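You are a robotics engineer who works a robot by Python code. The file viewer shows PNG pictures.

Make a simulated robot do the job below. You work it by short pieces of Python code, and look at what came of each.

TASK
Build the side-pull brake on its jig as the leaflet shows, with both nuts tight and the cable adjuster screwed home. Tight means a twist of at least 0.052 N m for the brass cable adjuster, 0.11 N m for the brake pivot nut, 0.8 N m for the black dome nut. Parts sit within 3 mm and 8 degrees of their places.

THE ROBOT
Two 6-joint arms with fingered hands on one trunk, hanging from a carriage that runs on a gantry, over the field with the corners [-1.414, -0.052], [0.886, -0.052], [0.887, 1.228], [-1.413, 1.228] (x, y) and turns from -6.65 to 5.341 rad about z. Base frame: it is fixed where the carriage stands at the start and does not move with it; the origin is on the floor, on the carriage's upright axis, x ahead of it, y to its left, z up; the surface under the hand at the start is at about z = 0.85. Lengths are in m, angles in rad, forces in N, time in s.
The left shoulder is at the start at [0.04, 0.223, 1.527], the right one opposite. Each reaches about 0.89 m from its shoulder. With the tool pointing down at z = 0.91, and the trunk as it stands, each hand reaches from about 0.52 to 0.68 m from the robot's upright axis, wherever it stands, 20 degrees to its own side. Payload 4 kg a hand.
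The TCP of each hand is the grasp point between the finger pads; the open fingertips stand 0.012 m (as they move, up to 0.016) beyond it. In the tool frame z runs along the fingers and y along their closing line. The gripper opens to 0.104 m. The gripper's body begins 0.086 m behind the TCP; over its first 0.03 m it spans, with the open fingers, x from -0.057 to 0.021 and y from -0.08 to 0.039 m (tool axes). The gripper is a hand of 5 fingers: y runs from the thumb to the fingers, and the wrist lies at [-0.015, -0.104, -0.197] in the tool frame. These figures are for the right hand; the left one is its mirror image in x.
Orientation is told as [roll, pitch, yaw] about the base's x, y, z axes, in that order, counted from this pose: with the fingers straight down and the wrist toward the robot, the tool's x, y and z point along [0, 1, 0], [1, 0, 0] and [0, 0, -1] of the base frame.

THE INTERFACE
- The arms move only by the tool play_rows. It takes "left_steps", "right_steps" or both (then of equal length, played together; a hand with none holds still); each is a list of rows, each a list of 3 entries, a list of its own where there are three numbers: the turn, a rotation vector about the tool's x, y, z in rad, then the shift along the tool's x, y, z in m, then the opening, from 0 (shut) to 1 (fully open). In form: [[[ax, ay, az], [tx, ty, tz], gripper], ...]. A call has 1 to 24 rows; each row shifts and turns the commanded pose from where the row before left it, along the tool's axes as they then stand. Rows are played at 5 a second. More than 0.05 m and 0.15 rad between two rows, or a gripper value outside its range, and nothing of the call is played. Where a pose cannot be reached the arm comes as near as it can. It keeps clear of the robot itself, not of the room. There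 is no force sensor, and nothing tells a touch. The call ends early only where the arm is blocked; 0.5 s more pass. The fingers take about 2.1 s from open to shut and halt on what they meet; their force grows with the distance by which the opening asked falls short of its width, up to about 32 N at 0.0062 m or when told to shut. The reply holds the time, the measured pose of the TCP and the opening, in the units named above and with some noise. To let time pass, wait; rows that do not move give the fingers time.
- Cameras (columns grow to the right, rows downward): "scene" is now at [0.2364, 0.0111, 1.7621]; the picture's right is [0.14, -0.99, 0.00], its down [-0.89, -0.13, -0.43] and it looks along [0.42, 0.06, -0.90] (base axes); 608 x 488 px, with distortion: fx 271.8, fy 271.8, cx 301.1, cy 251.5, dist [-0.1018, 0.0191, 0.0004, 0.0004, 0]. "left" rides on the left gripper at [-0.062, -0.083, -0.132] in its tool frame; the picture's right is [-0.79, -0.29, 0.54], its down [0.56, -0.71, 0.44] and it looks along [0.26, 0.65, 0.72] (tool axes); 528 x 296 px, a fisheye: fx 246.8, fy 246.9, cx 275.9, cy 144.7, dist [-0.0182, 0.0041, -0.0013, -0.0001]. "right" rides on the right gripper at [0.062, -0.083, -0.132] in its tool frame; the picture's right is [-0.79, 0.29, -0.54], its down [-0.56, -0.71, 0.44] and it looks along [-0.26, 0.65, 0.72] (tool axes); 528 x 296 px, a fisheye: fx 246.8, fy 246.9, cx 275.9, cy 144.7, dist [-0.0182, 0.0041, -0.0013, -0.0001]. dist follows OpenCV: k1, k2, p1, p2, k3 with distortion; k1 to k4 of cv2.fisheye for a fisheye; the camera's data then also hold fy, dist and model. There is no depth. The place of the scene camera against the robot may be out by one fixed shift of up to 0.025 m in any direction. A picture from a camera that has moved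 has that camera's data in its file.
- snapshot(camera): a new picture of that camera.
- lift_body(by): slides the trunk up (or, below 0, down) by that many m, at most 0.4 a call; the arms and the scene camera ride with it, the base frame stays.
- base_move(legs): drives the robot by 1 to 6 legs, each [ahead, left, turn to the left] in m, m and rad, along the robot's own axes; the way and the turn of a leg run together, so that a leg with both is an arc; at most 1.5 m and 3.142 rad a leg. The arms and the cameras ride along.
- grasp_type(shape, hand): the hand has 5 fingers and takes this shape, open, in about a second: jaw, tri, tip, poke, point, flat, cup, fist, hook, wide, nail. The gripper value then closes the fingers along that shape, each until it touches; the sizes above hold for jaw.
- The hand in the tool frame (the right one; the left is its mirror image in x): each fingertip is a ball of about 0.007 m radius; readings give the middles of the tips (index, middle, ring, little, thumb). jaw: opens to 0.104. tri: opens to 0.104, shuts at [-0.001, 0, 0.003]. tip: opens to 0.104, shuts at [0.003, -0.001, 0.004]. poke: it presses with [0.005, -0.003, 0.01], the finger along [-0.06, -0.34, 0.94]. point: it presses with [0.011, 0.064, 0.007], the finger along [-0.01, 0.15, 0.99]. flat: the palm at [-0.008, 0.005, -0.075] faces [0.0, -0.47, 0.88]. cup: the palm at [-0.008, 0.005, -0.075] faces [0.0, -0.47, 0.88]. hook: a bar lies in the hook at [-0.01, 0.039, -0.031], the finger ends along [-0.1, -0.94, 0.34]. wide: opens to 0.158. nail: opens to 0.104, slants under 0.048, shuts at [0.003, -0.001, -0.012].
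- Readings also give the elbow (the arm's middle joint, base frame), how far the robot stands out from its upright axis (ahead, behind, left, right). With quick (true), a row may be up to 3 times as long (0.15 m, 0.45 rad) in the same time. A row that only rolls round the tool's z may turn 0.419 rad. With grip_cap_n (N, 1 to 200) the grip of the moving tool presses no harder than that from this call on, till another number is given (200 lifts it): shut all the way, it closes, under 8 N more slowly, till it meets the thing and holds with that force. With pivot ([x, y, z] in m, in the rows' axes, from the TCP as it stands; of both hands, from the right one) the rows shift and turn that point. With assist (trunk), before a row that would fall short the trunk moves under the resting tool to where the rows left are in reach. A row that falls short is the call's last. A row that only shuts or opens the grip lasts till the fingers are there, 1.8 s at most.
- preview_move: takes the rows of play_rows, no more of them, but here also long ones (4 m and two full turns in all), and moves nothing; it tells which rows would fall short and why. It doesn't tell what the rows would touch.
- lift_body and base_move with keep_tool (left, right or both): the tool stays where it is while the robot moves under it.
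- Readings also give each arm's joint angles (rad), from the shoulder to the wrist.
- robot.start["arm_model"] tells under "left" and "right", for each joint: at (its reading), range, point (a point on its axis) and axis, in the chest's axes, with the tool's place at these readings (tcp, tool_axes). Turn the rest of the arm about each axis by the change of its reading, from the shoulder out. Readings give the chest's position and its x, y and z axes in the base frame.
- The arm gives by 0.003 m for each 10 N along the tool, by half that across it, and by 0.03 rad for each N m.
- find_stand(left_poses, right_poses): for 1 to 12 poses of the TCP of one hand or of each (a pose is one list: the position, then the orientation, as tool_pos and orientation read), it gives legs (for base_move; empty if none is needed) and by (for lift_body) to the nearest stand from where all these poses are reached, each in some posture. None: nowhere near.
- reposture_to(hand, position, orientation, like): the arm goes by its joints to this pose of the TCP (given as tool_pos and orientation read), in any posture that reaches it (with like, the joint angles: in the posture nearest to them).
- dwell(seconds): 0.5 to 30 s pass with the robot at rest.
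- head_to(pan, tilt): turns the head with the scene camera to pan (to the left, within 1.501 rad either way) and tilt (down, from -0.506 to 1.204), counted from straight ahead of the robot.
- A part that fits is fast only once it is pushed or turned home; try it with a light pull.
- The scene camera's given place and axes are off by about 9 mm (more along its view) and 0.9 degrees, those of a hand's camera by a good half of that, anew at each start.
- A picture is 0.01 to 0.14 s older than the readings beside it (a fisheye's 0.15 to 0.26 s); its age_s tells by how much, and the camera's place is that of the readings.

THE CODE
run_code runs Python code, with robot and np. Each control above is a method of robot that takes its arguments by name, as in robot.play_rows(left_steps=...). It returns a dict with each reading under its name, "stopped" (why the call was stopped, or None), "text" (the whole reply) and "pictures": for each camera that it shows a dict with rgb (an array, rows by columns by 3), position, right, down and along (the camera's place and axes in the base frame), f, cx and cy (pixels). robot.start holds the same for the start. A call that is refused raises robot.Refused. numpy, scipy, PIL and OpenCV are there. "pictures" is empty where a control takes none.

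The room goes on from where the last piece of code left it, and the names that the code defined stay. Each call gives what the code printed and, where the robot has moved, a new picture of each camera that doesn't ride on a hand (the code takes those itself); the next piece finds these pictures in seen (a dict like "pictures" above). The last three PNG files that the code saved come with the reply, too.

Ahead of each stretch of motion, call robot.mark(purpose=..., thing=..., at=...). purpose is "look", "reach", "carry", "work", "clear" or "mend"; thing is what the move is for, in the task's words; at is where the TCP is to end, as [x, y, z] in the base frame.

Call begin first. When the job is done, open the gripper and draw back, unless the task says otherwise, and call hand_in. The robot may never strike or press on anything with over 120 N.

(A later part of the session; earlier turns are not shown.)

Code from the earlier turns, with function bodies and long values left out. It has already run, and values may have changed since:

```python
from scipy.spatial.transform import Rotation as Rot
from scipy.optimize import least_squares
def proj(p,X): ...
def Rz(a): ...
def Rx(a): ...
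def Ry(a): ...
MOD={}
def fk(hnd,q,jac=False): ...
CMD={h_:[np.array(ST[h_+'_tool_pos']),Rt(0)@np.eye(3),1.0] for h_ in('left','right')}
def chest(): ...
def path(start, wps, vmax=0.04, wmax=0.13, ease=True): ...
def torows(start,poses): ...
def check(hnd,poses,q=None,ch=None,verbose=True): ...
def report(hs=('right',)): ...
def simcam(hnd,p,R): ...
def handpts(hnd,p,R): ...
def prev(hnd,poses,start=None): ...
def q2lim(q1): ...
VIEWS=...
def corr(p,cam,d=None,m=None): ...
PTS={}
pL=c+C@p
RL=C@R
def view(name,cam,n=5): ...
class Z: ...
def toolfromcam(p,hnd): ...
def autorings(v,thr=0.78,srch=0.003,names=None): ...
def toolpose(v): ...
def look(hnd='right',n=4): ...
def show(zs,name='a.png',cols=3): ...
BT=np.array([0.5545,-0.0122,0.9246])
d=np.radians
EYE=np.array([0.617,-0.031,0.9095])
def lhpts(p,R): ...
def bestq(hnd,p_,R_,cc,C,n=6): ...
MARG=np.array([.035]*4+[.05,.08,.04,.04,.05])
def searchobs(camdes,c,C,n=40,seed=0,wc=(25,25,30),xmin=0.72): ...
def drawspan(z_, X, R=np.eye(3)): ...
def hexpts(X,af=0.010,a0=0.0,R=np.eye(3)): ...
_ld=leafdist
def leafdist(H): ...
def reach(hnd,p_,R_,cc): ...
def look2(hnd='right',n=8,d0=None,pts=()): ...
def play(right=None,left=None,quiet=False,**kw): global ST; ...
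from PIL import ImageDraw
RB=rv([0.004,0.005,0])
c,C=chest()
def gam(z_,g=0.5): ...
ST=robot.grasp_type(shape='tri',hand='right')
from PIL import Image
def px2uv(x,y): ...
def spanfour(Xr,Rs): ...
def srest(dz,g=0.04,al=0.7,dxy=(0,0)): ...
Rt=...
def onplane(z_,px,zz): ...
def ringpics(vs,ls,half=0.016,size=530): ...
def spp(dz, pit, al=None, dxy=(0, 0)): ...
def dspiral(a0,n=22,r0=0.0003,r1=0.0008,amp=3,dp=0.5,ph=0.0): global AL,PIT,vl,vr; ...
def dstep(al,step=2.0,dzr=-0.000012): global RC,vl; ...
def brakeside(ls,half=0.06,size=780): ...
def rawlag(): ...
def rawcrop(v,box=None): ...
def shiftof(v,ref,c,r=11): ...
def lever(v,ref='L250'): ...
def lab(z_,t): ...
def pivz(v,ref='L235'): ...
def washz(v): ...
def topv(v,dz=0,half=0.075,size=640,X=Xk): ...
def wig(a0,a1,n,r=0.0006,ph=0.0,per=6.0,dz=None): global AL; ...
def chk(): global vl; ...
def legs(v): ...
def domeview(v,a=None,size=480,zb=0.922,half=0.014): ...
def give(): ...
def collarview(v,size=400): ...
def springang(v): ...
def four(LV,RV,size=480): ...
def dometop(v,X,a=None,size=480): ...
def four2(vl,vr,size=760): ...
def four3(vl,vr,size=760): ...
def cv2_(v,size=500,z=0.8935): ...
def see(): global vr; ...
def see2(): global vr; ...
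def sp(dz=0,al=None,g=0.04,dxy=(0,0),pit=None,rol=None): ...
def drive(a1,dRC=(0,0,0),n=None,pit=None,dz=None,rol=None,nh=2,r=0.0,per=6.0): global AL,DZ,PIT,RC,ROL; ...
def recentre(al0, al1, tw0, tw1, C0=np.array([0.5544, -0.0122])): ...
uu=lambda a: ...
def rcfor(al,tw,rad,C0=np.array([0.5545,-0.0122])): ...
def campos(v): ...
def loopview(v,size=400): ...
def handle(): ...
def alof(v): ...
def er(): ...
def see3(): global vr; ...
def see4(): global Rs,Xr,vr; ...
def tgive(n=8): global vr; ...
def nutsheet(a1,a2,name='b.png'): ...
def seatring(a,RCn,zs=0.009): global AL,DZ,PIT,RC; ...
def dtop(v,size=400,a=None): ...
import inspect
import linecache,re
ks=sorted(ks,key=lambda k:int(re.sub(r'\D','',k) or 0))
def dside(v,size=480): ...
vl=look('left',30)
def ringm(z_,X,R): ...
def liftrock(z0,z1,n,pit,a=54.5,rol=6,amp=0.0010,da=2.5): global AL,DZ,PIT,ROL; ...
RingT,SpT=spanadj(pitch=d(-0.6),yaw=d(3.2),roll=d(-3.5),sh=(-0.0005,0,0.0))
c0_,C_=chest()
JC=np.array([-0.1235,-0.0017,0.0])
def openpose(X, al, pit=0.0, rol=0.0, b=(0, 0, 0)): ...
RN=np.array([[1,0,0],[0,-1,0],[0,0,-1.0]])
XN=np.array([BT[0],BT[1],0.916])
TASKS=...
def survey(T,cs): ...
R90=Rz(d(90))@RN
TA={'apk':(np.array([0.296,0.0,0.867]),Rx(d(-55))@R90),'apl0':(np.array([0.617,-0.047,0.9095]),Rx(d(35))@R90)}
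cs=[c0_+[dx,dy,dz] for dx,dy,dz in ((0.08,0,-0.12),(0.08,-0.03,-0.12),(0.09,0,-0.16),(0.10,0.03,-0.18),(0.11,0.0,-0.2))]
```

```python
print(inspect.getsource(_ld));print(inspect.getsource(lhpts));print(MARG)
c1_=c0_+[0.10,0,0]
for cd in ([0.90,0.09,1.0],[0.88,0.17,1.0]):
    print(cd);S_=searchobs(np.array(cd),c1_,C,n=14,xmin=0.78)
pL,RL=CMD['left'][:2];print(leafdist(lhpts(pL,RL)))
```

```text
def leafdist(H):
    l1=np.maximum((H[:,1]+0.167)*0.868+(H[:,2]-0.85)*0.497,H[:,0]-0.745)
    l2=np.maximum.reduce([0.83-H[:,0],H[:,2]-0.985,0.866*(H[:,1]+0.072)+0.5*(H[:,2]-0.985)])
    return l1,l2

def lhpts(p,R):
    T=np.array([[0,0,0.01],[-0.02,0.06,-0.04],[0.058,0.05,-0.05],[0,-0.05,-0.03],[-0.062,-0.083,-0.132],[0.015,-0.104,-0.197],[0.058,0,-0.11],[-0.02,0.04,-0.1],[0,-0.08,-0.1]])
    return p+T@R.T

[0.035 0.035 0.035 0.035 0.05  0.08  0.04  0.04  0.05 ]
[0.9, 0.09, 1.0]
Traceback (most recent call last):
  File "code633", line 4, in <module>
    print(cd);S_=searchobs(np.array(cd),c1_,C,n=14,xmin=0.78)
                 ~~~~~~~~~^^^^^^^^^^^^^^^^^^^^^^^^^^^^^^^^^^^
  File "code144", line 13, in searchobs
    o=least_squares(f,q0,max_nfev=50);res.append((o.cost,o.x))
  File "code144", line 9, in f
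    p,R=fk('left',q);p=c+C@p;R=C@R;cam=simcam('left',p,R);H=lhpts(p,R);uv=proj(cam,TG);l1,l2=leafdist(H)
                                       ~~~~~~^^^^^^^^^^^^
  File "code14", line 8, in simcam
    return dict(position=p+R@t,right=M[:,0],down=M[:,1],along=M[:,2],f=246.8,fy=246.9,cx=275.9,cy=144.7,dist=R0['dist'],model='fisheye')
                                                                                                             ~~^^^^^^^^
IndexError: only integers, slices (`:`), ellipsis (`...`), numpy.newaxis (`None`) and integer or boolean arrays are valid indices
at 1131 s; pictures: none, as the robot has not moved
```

```python
src=inspect.getsource(simcam).replace("R0['dist']","[-0.0182,0.0041,-0.0013,-0.0001]");exec(src)
TGO=np.array([[0.565,-0.07,0.92],BT,EYE,[0.58,0.066,0.90],[0.53,0.066,0.96]])
cam=simcam('left',pL,RL);print(cam['position'],proj(cam,TGO).round(),_ld(lhpts(pL,RL)))
def searchobs2(camdes,c,n=14,seed=0,wc=(40,25,30),xmin=0.76,TG=TGO):
    rng=np.random.default_rng(seed);res=[];r_=MOD['left']['rng']
    def f(q):
        p,R=fk('left',q);p=c+C@p;R=C@R;cam=simcam('left',p,R);H=lhpts(p,R);u_=proj(cam,TG);l1,l2=_ld(H)
        return np.r_[(cam['position']-camdes)*wc,np.maximum(0,325-u_[:,0])/12,np.maximum(0,u_[:,0]-480)/12,np.maximum(0,np.abs(u_[:,1]-148)-115)/12,np.maximum(0,0.93-H[:,2])*200,np.maximum(0,xmin-H[:,0])*100,np.maximum(0,0.12-np.minimum(q-r_[:,0],r_[:,1]-q))*50,max(0,q2lim(q[0])+0.03-q[1])*200,max(0,0.5-q[2])*20,np.maximum(0,MARG-l1)*200,np.maximum(0,MARG-l2)*200]
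    for i in range(n):
        q0=np.array([-0.129,-0.16,1.344,1.573,-1.065,-1.836])+rng.normal(0,[.2,.1,.3,0.7,0.5,1.0])*(i>0);q0=np.clip(q0,r_[:,0]+.01,r_[:,1]-.01)
        o=least_squares(f,q0,max_nfev=50);res.append((o.cost,o.x))
    res.sort(key=lambda t:t[0]);S_=[]
    for cst,q in res:
        if any(np.abs(q-s_).max()<0.35 for s_ in S_):continue
        S_.append(q);p,R=fk('left',q);p=c+C@p;R=C@R;cam=simcam('left',p,R)
        print('%.2f'%cst,'q',q.round(2),'tcp',p.round(3),'z',R[:,2].round(2),'y',R[:,1].round(2),'cam',cam['position'].round(3),'dist %.3f'%np.linalg.norm(cam['position']-BT),'uv',proj(cam,TG).round().tolist(),'wrist',lhpts(p,R)[5].round(3))
        if len(S_)>=3:break
    return S_
for cd in ([0.88,0.09,1.0],[0.86,0.17,1.0]):
    print(cd);S_=searchobs2(np.array(cd),c1_)
```

```text
[0.7838 0.0869 1.0642] [[421. 208.]
 [466. 193.]
 [435. 245.]
 [533. 217.]
 [524. 134.]] (array([0.1747, 0.2214, 0.1779, 0.2078, 0.3272, 0.3263, 0.2261, 0.2675, 0.2621]), array([0.12  , 0.1286, 0.115 , 0.0766, 0.1776, 0.1768, 0.1153, 0.1474, 0.1126]))
[0.88, 0.09, 1.0]
0.53 q [-0.03 -0.16  0.88  2.15 -1.3  -2.1 ] tcp [ 0.8   -0.027  1.001] z [-0.91 -0.34 -0.24] y [-0.05 -0.47  0.88] cam [0.9   0.106 0.984] dist 0.370 uv [[392.0, 248.0], [430.0, 241.0], [401.0, 264.0], [480.0, 257.0], [481.0, 205.0]] wrist [0.991 0.077 0.95 ]
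[0.86, 0.17, 1.0]
0.97 q [-0.18 -0.16  0.84  2.38 -1.26 -2.15] tcp [0.818 0.022 0.972] z [-0.85 -0.47 -0.24] y [ 0.13 -0.63  0.77] cam [0.889 0.174 0.976] dist 0.387 uv [[392.0, 234.0], [426.0, 235.0], [390.0, 248.0], [463.0, 263.0], [481.0, 214.0]] wrist [0.98  0.171 0.93 ]
at 1131 s; pictures: none, as the robot has not moved
```

```python
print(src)
def camof(hnd,p,R):
    sx=1 if hnd=='right' else -1
    t=np.array([0.062*sx,-0.083,-0.132]);M=np.array([[-0.79,0.29*sx,-0.54*sx],[-0.56*sx,-0.71,0.44],[-0.26*sx,0.65,0.72]]).T
    U,_,Vt=np.linalg.svd(M);M=R@U@Vt
    return dict(position=p+R@t,right=M[:,0],down=M[:,1],along=M[:,2],f=246.8,fy=246.9,cx=275.9,cy=144.7,dist=[-0.0182,0.0041,-0.0013,-0.0001],model='fisheye')
simcam=camof
cam=simcam('left',pL,RL);print(cam['position'],proj(cam,TGO).round());print(proj(VIEWS[vl][1],TGO).round())
for cd in ([0.88,0.09,1.0],[0.86,0.17,1.0]):
    print(cd);S_=searchobs2(np.array(cd),c1_)
Image.fromarray(np.clip(np.array(VIEWS[vl][1]['rgb']),0,255).astype(np.uint8)).resize((1584,888),Image.BICUBIC).save('a.png')
```

```text
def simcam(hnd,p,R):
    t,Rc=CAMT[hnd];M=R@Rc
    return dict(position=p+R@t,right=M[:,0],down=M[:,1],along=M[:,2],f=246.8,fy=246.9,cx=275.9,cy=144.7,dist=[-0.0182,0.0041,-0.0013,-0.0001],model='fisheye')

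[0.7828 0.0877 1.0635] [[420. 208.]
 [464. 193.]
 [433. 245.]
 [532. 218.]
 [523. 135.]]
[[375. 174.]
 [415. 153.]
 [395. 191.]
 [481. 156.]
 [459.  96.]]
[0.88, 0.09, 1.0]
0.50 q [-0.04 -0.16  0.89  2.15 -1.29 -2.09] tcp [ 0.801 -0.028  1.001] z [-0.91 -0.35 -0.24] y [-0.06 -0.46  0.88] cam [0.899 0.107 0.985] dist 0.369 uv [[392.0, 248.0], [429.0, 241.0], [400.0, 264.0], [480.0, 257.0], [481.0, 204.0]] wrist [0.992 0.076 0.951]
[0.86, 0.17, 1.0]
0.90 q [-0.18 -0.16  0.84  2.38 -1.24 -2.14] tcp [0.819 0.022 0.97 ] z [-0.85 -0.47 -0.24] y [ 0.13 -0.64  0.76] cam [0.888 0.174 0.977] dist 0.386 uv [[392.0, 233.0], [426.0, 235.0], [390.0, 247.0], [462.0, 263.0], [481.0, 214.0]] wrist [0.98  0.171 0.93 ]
at 1131 s; pictures: a.png
```

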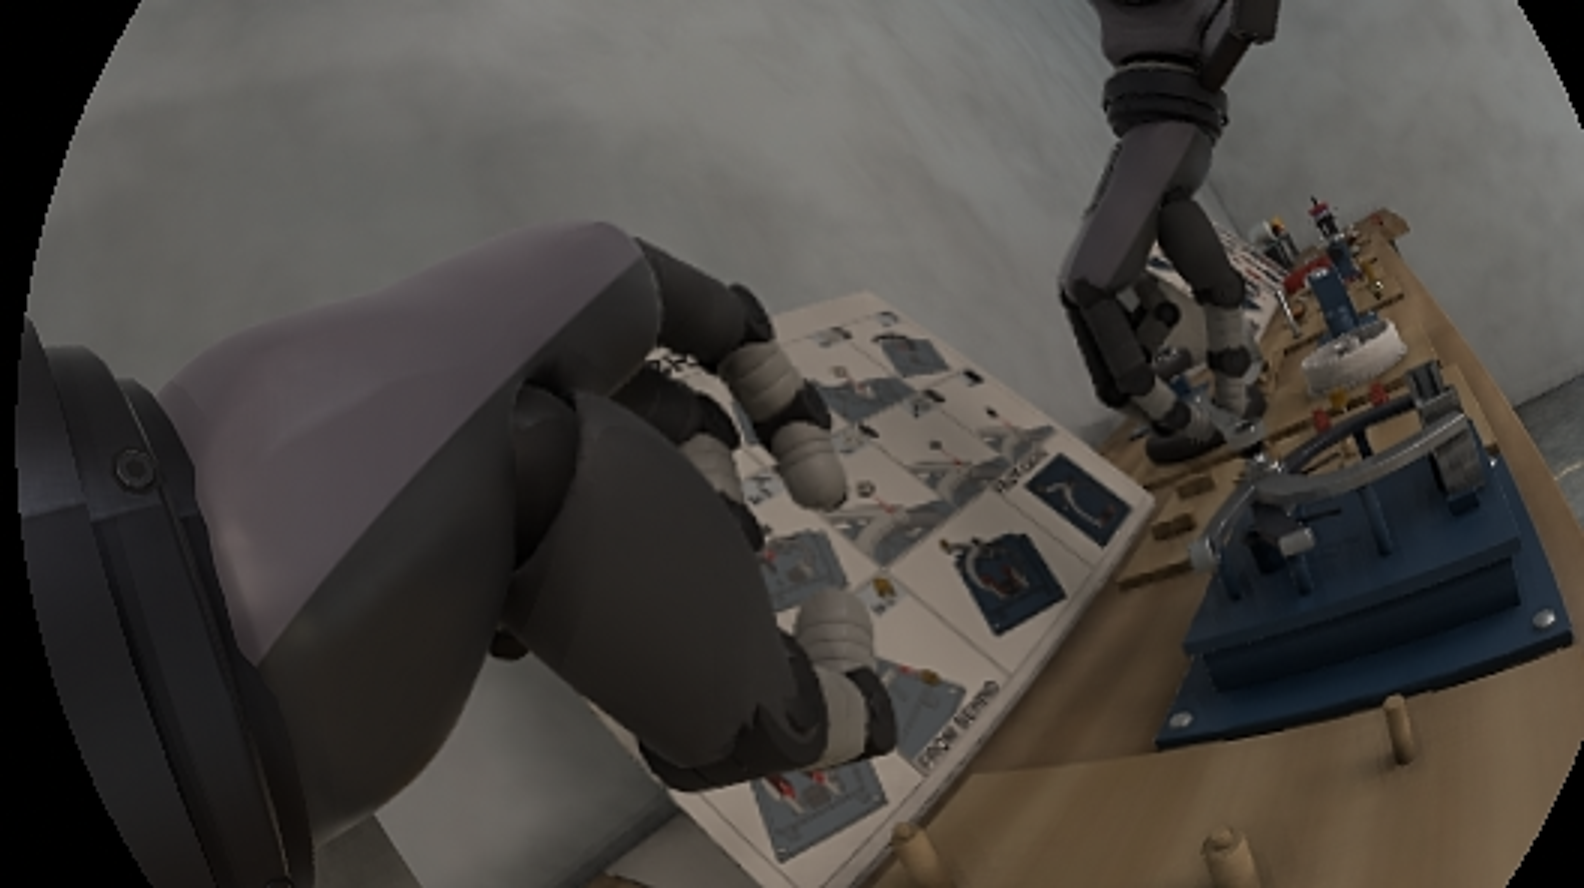

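```python
pL,RL=CMD['left'][:2];print(simcam('left',pL,RL)['position'],np.array(_ld(lhpts(pL,RL))).round(3))
src2=inspect.getsource(searchobs2).replace("np.maximum(0,0.93-H[:,2])*200","np.maximum(0,np.array([.94,.94,.94,.94,.985,1.012,.96,.96,.96])-H[:,2])*300");exec(src2)
for cd in ([0.88,0.09,1.0],[0.86,0.15,1.01]):
    print(cd);S_=searchobs2(np.array(cd),c1_)
    p_,R_=fk('left',S_[0]);p_=c1_+C@p_;R_=C@R_;print(np.array(_ld(lhpts(p_,R_))).round(3))
```

```text
[0.8432 0.0669 0.9997] [[0.151 0.2   0.141 0.171 0.277 0.25  0.172 0.233 0.209]
 [0.103 0.106 0.057 0.049 0.128 0.1   0.052 0.086 0.059]]
[0.88, 0.09, 1.0]
2.18 q [-0.19 -0.16  1.36  1.89 -1.32 -2.05] tcp [ 0.815 -0.017  1.05 ] z [-0.88 -0.35 -0.31] y [-0.27 -0.17  0.95] cam [0.93  0.1   1.016] dist 0.402 uv [[401.0, 252.0], [433.0, 233.0], [417.0, 263.0], [484.0, 229.0], [467.0, 185.0]] wrist [1.022 0.055 1.011]
3.03 q [-0.32 -0.16  1.54  1.9  -1.27 -2.88] tcp [ 0.841 -0.024  1.069] z [-0.6  -0.79 -0.14] y [-0.61  0.34  0.72] cam [0.938 0.084 0.985] dist 0.400 uv [[461.0, 128.0], [464.0, 89.0], [476.0, 118.0], [487.0, 41.0], [444.0, 33.0]] wrist [1.03  0.089 1.031]
[[0.225 0.284 0.22  0.227 0.314 0.277 0.231 0.305 0.249]
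 [0.075 0.136 0.125 0.077 0.164 0.123 0.096 0.155 0.099]]
[0.86, 0.15, 1.01]
3.24 q [-0.42 -0.16  1.5   2.06 -1.16 -2.1 ] tcp [0.837 0.025 1.049] z [-0.81 -0.5  -0.31] y [-0.14 -0.35  0.93] cam [0.92  0.17  1.027] dist 0.421 uv [[409.0, 248.0], [440.0, 236.0], [415.0, 263.0], [483.0, 246.0], [480.0, 197.0]] wrist [1.02  0.148 1.011]
[[0.26  0.315 0.257 0.276 0.38  0.354 0.285 0.347 0.312]
 [0.11  0.165 0.114 0.126 0.23  0.204 0.135 0.198 0.163]]
at 1131 s; pictures: none, as the robot has not moved
```

```python
SH=np.array([0.085,0,0]);c1_=c0_+SH
S_=searchobs2(np.array([0.87,0.10,1.0]),c1_)
qL=S_[0];p_,R_=fk('left',qL);pLn=c1_+C@p_;RLn=C@R_
# model minus command at the present pose
qn=np.array(ST['left_joint angles'])[[0,1,3,4,5,6]];pm_,Rm_=fk('left',qn);print('fk-cmd',c0_+C@pm_-pL)
PLp=path(CMD['left'],[(pL+[0,0.01,0.03],RL,0.2),(pLn-SH,RLn,0.2)],0.02,0.06);print(len(PLp),check('left',PLp,verbose=False))
print(min(np.min(np.array(_ld(lhpts(p[0],p[1])))-MARG) for p in PLp),min(np.min(np.array(_ld(lhpts(pLn-SH*f,RLn)))-MARG) for f in np.linspace(0,1,6)))
JD=lambda al:np.array([np.cos(d(al+194)),np.sin(d(al+194)),0])
hov=openpose(XN-JD(-80)*0.018+[0,0,0.04]-SH,-80);print(hov[0])
p0,R0_=sp(0.014,25,pit=0)[:2]
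PRp=path(CMD['right'],[sp(0.005,25,pit=d(0.5)),(p0,R0_,0.04,0.005),(p0+[-0.002,-0.004,0.02],Rz(d(-8))@R0_,0.04),(hov[0],hov[1],0.04)],0.03,0.14);print(len(PRp),check('right',PRp,verbose=False))
print(np.min([leafdist(handpts('right',p[0],p[1]))[0].min() for p in PRp]))
for p in PRp[::2]:
    Rt_=RB.T@p[1];Rs_=Rt_@SpT;Xr_=p[0]+Rt_@RingT;print(p[0].round(3),'ring',Xr_.round(3),'jaw',(Xr_+Rs_@JC).round(3))
```

```text
1.75 q [-0.23 -0.16  1.39  1.9  -1.29 -2.07] tcp [ 0.803 -0.011  1.048] z [-0.87 -0.38 -0.32] y [-0.27 -0.18  0.95] cam [0.914 0.11  1.015] dist 0.391 uv [[399.0, 251.0], [431.0, 231.0], [414.0, 263.0], [483.0, 228.0], [467.0, 182.0]] wrist [1.008 0.069 1.012]
2.71 q [-0.36 -0.16  1.57  1.91 -1.24 -2.88] tcp [ 0.832 -0.016  1.065] z [-0.57 -0.81 -0.16] y [-0.63  0.29  0.72] cam [0.925 0.098 0.985] dist 0.391 uv [[457.0, 130.0], [461.0, 91.0], [473.0, 123.0], [486.0, 45.0], [442.0, 33.0]] wrist [1.016 0.105 1.032]
fk-cmd [ 0.0013 -0.0003  0.0009]
8 (np.float64(2.4743308494321157e-06), np.float64(-0.007653352317976148), np.float64(0.08905429240437113), array([-0.2266, -0.1607,  1.3909,  1.8996, -1.2885, -2.0678]))
0.0136127979768417 0.04435421583706406
[ 0.4888 -0.0858  0.9622]
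17 (np.float64(8.729080149639074e-06), np.float64(0.046985667834779754), np.float64(0.20129243393734292), array([-0.0513, -0.143 ,  1.4464, -0.7915, -1.2988,  1.4677]))
0.08586344540960676
[ 0.491 -0.039  0.934] ring [ 0.55  -0.012  0.927] jaw [ 0.439 -0.065  0.928]
[ 0.491 -0.039  0.943] ring [ 0.55  -0.012  0.937] jaw [ 0.439 -0.065  0.937]
[ 0.489 -0.046  0.963] ring [ 0.553 -0.036  0.957] jaw [ 0.432 -0.058  0.957]
[ 0.489 -0.053  0.963] ring [ 0.554 -0.059  0.956] jaw [ 0.431 -0.049  0.956]
[ 0.489 -0.06   0.963] ring [ 0.55  -0.082  0.956] jaw [ 0.434 -0.041  0.956]
[ 0.489 -0.066  0.962] ring [ 0.542 -0.104  0.956] jaw [ 0.44  -0.034  0.956]
[ 0.489 -0.073  0.962] ring [ 0.53  -0.123  0.956] jaw [ 0.45  -0.029  0.956]
[ 0.489 -0.079  0.962] ring [ 0.516 -0.138  0.956] jaw [ 0.463 -0.027  0.956]
[ 0.489 -0.086  0.962] ring [ 0.5   -0.15   0.956] jaw [ 0.477 -0.029  0.956]
at 1131 s; pictures: none, as the robot has not moved
```

```python
off=c0_+C@pm_-pL
PLp=[]
for f in np.linspace(0,1,13)[1:]:
    q=qn+(qL-qn)*f;q[1]+=0.012*np.sin(np.pi*f);p_,R_=fk('left',q);Rw=C@R_
    dR=Rot.from_matrix(RL@(C@Rm_).T).as_rotvec()*(1-f)
    PLp.append((c0_+C@p_-off,Rot.from_rotvec(dR).as_matrix()@Rw,0.2))
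print(check('left',PLp,verbose=False),min(np.min(np.array(_ld(lhpts(p[0],p[1])))-MARG) for p in PLp))
PLp=[tuple(CMD['left'])]*4+PLp
t_=prev('left',PLp);print(t_[:200]);t2=prev('right',PRp);print(t2[:200])
if t_.startswith('every') and t2.startswith('every'):
    robot.mark(purpose='carry',thing='spanner, open end to the brake pivot nut',at=list(hov[0]+SH))
    play(right=PRp,left=PLp)
    print(ST['right_fingertips'])
```

```text
(np.float64(1.3084920912010922e-07), np.float64(0.027082883585864054), np.float64(0.035393895229931305), array([-0.2249, -0.1629,  1.3849,  1.8988, -1.2892, -2.0723])) 0.012668883650464355
every row is in reach
every row is in reach
right t 1134.4 cmd [ 0.4888 -0.0858  0.9622] meas-cmd mm [ 3. -0.  6.] rot mrad [-10.   0.   5.] w 0.0078 chest z 1.5483 stopped None
left t 1134.4 cmd [ 0.7167 -0.0106  1.0467] meas-cmd mm [1.2 0.1 1.9] rot mrad [10.  1. 10.] w 0.0202 chest z 1.5483 stopped None
[[0.0069, 0.01, 0.0032], [-0.0098, 0.0079, 0.0023], [-0.0265, -0.0048, -0.0649], [-0.0428, -0.0074, -0.0694], [-0.0002, -0.0096, 0.0031]]
at 1134 s; pictures: scene
```

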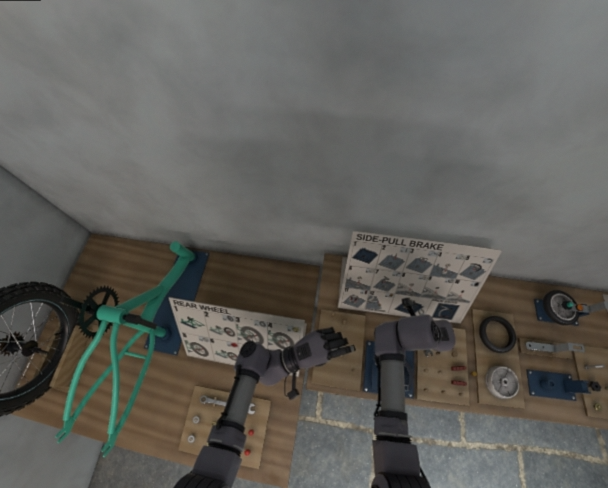

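```python
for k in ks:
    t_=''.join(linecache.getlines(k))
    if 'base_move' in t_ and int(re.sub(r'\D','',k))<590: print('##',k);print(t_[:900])
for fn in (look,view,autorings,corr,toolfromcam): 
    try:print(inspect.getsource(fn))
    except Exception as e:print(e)
print(PTS)
vl=look2('left',12);vr=look2(n=10)
def raw(v,s=3,g=0.7):return Image.fromarray((255*(np.clip(np.array(VIEWS[v][1]['rgb'],float),0,255)/255)**g).astype(np.uint8)).resize((528*s,296*s),Image.BICUBIC)
im=Image.new('RGB',(1584,1776));im.paste(raw(vl),(0,0));im.paste(raw(vr),(0,888));im.save('a.png')
```

```text
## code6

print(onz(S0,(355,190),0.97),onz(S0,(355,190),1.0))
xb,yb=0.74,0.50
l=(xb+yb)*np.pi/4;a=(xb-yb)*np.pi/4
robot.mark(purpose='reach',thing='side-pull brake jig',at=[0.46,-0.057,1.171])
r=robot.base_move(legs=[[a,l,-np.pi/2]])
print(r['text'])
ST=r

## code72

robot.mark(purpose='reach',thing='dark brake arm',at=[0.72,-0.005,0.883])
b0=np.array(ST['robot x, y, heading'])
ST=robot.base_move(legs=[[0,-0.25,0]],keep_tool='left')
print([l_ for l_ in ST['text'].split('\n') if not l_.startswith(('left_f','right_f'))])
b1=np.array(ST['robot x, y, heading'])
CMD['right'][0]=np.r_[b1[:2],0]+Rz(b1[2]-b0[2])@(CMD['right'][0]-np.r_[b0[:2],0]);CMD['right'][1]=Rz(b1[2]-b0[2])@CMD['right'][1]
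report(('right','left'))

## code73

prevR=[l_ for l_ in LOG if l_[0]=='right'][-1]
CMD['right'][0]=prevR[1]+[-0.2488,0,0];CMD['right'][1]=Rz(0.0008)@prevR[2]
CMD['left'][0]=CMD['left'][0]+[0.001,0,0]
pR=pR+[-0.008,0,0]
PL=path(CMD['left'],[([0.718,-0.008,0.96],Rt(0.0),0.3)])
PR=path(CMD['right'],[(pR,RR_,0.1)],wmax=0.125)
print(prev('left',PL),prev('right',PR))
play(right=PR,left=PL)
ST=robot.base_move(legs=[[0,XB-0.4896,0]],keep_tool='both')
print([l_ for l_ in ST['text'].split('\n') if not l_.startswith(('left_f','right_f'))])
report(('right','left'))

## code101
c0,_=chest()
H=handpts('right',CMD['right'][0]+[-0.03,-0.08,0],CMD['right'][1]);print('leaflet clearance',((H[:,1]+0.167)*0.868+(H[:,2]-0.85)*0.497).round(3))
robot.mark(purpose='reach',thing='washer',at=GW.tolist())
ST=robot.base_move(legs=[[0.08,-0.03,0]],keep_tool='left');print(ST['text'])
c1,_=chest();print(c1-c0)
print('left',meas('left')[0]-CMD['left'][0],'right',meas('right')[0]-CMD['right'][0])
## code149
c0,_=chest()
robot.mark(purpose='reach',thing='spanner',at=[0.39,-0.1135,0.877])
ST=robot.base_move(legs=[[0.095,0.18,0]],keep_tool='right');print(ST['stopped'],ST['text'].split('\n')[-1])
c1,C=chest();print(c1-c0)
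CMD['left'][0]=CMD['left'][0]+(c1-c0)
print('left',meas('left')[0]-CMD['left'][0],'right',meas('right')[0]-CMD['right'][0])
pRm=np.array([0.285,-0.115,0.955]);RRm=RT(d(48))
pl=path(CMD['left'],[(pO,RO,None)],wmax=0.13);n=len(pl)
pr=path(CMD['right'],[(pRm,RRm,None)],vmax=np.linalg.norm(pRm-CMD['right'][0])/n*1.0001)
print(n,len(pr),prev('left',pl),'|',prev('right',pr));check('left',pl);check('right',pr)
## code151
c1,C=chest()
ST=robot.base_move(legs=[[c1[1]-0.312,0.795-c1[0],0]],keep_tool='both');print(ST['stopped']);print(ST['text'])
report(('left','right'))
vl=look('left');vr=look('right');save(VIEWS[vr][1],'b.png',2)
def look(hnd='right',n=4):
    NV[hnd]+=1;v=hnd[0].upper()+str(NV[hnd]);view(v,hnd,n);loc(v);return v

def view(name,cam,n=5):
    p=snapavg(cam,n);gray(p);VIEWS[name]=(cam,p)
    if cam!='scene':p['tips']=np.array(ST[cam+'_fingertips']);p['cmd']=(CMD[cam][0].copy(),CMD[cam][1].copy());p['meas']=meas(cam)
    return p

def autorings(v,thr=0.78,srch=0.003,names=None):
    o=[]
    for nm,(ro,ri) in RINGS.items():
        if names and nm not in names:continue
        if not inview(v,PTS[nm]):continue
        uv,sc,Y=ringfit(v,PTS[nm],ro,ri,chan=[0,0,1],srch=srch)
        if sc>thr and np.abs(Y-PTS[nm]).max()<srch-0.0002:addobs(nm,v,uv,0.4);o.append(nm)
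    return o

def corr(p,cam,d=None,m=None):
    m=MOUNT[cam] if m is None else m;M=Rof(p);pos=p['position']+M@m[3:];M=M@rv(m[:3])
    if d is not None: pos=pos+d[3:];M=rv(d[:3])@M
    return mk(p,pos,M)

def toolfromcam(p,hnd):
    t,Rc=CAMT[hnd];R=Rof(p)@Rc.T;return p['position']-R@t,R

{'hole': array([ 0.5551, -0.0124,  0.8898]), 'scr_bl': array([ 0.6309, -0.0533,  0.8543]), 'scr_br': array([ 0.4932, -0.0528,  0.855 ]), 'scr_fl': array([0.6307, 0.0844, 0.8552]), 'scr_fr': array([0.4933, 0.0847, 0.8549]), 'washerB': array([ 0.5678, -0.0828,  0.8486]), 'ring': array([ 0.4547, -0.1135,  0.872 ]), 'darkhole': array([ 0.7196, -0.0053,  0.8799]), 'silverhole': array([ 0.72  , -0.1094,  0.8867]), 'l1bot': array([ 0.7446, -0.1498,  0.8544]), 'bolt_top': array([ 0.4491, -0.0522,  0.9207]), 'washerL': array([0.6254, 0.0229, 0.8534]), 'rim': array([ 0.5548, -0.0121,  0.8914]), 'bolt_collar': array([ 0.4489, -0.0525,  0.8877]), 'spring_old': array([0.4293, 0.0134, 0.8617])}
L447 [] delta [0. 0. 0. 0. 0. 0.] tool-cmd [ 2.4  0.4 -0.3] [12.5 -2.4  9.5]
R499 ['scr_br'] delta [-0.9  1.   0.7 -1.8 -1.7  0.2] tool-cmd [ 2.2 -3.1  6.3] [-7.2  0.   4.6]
at 1134 s; pictures: a.png
```

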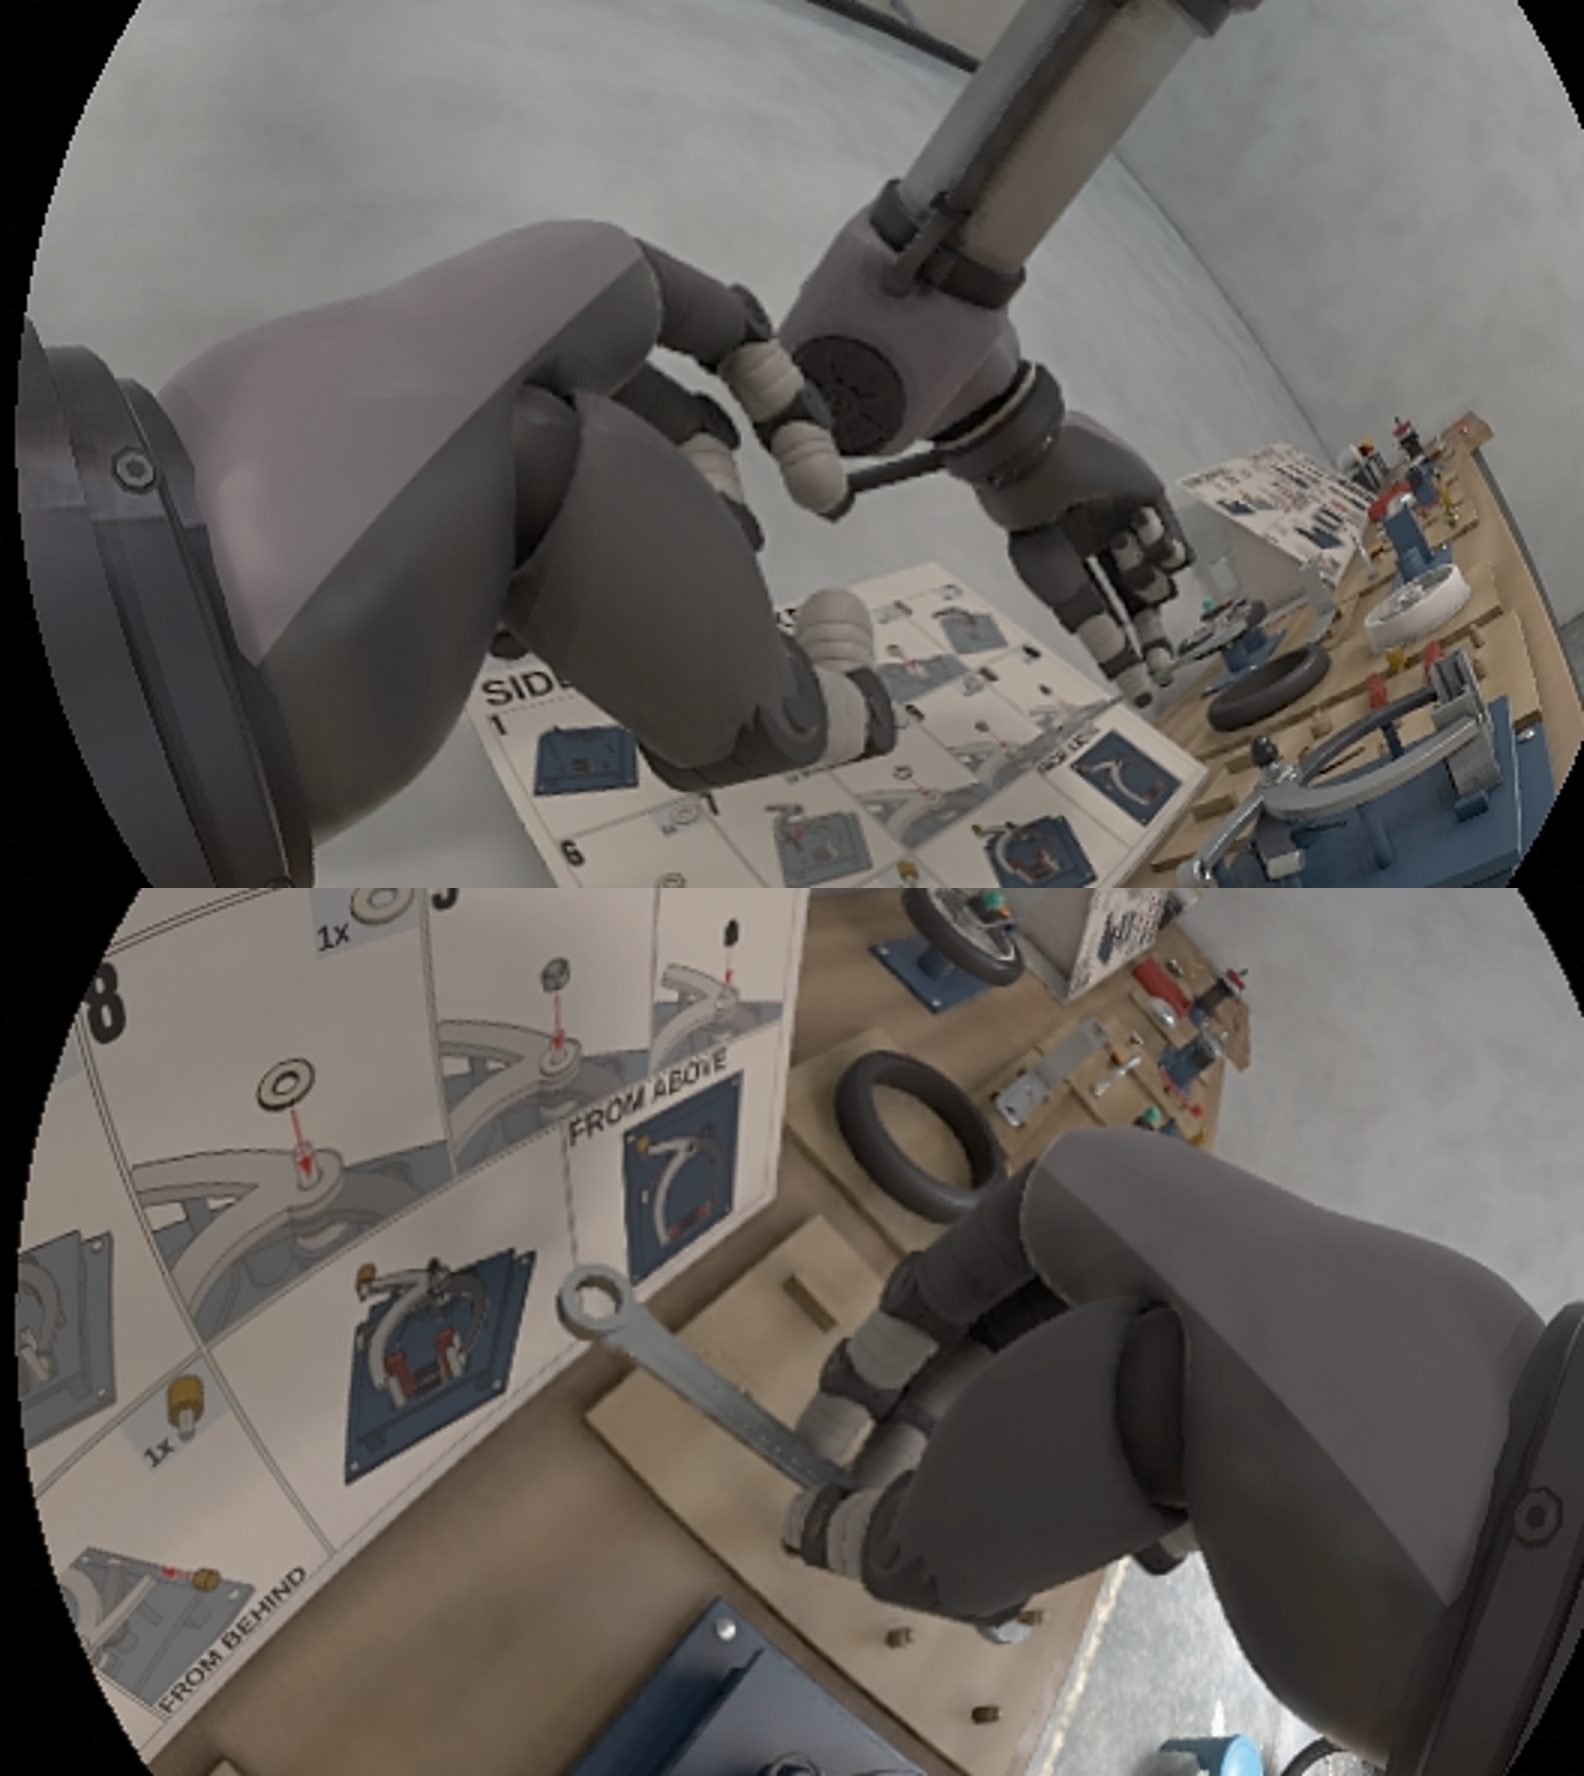

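```python
def rebase(fn,keep=()):
    global ST,C
    ca,Ca=chest();ST=fn();cb,Cb=chest();Q=Cb@Ca.T
    yaw=np.arctan2(Q[1,0],Q[0,0]);Q=Rz(yaw)
    for h_ in ('left','right'):
        if h_ not in keep:CMD[h_][0]=cb+Q@(CMD[h_][0]-ca);CMD[h_][1]=Q@CMD[h_][1]
    C=Cb;print(ST['stopped'],cb-ca,yaw);report(('right','left'))
rebase(lambda:robot.base_move(legs=[[0,0.085,0]]))
vl=look2('left',16);vr=look2(n=10)
im=Image.new('RGB',(1584,1776));im.paste(raw(vl),(0,0));im.paste(raw(vr),(0,888));im.save('a.png')
```

```text
None [0.0842 0.0005 0.0006] 0.0
right t 1135.7 cmd [ 0.573  -0.0853  0.9628] meas-cmd mm [4.6 0.1 4.2] rot mrad [-8.  1.  7.] w 0.0078 chest z 1.5489 stopped None
left t 1135.7 cmd [ 0.8009 -0.0101  1.0473] meas-cmd mm [ 0.2 -1.3  1.7] rot mrad [11. -2. 10.] w 0.0202 chest z 1.5489 stopped None
L448 [] delta [0. 0. 0. 0. 0. 0.] tool-cmd [ 3.1 -0.5 -1.1] [11.  -1.3  7.4]
R500 ['scr_bl'] delta [-0.6  1.4  0.5 -2.5 -1.2  0.1] tool-cmd [ 1.7 -3.1  4.4] [-8.9  2.1  6.5]
at 1136 s; pictures: scene, a.png
```

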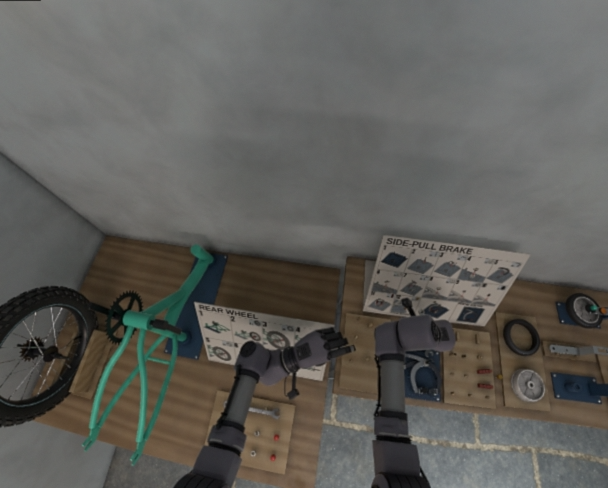

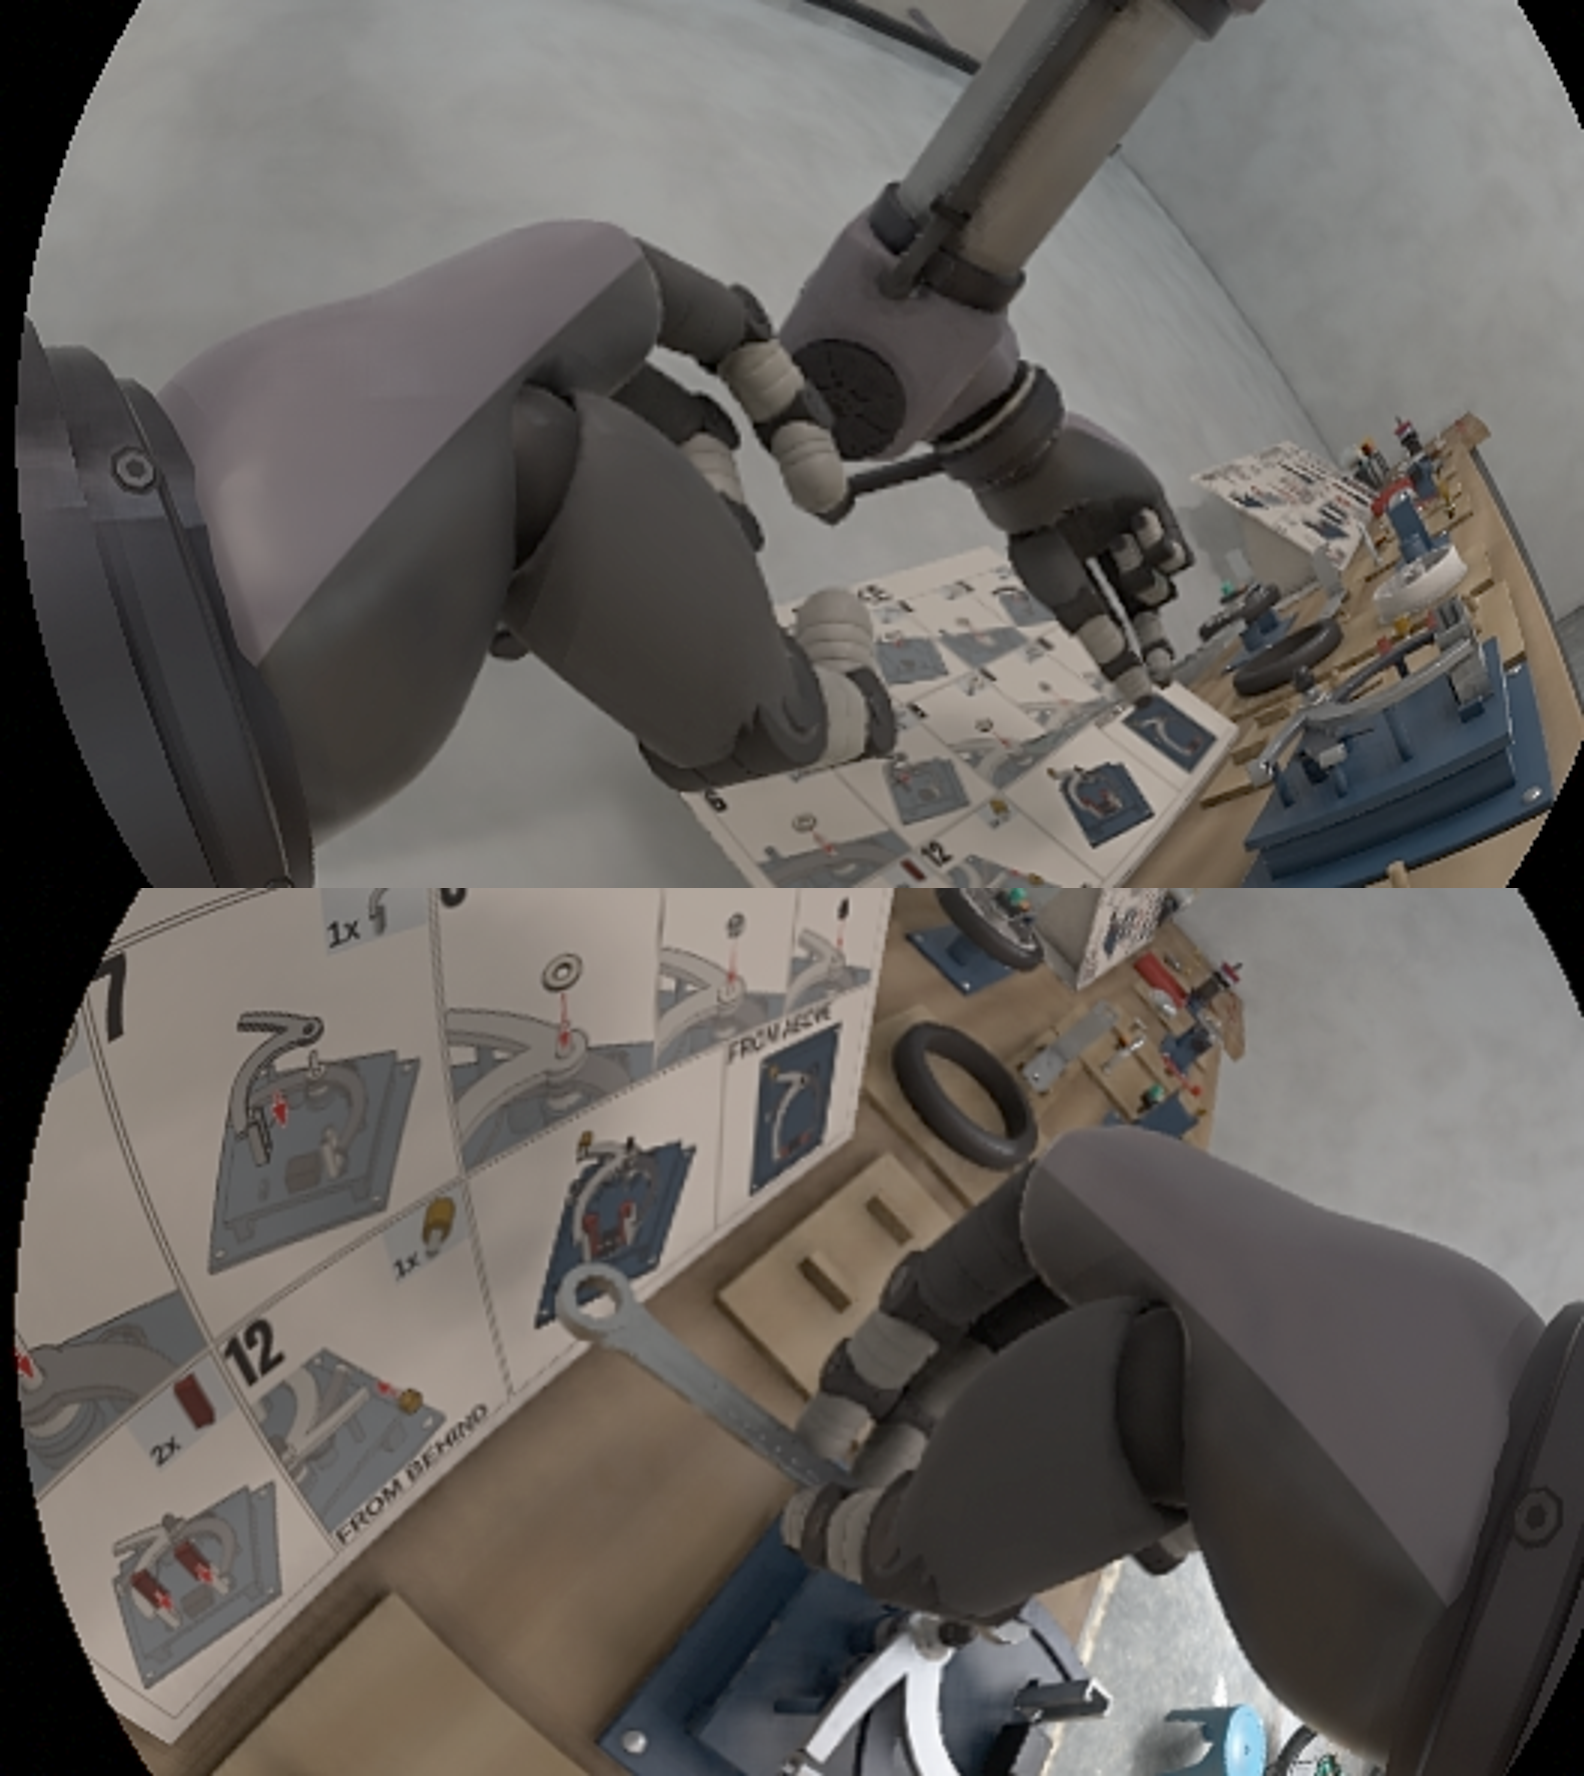

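```python
ju=np.array([np.cos(d(194)),np.sin(d(194)),0]);jv=np.array([-ju[1],ju[0],0])
HC=np.array([-0.1222,-0.0012,0]);HT=0.0023
def headpts():
    pts=[JC+ju*0.0063+jv*0.0052,JC-ju*0.002+jv*0.0052,JC-ju*0.0058+jv*0.002,JC-ju*0.0058-jv*0.002,JC-ju*0.002-jv*0.0052,JC+ju*0.0063-jv*0.0052,JC+ju*0.0063-jv*0.0066]
    for a in np.linspace(-52,-150,8):pts.append(HC+0.011*(ju*np.cos(d(a))+jv*np.sin(d(a))))
    for a in np.linspace(150,52,8):pts.append(HC+0.011*(ju*np.cos(d(a))+jv*np.sin(d(a))))
    pts+=[JC+ju*0.0063+jv*0.0066,pts[0]];return np.array(pts)
def drawopen(z_,Xr,Rs,nut=None,off=np.zeros(3)):
    z_.d=ImageDraw.Draw(z_.im);H_=headpts()
    z_.line(Xr+off+(H_+[0,0,HT])@Rs.T,(0,255,0));z_.line(Xr+off+(H_-[0,0,HT])@Rs.T,(255,0,255))
    if nut is not None:
        for zz,cl in ((0.913,(255,255,0)),(0.918,(255,255,0)),(0.9248,(0,255,255))):z_.line(hexpts([BT[0]+off[0],BT[1]+off[1],zz+off[2]],0.010,d(nut-30)),cl)
    return z_
pp,RR=toolpose(vr);Xr=pp+RR@RingT;Rs=RR@SpT;XJ=Xr+Rs@JC;print('jaw',XJ,'al',np.degrees(np.arctan2(Rs[1,0],Rs[0,0])),Rs[:,2])
Xm=(XJ+XN)/2
show([drawopen(gam(Z(vr,XJ,0.025,'side',640),0.8),Xr,Rs,54),gam(Z(vr,XJ,0.025,'side',640),0.8),drawspan(gam(Z(vr,Xr+Rs@[-0.03,0,0],0.045,'side',640),0.8),Xr,Rs),
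      drawopen(drawspan(gam(Z(vl,Xr+Rs@[-0.07,0,-0.01],0.085,'side',640),0.8),Xr,Rs),Xr,Rs,54),drawopen(gam(Z(vl,Xm,0.035,'side',640),0.8),Xr,Rs,54),gam(Z(vl,Xm,0.035,'side',640),0.8)],cols=3)
```

```text
jaw [ 0.5623 -0.0313  0.9608] al -79.62676527611482 [0.0071 0.0049 1.    ]
at 1136 s; pictures: a.png
```

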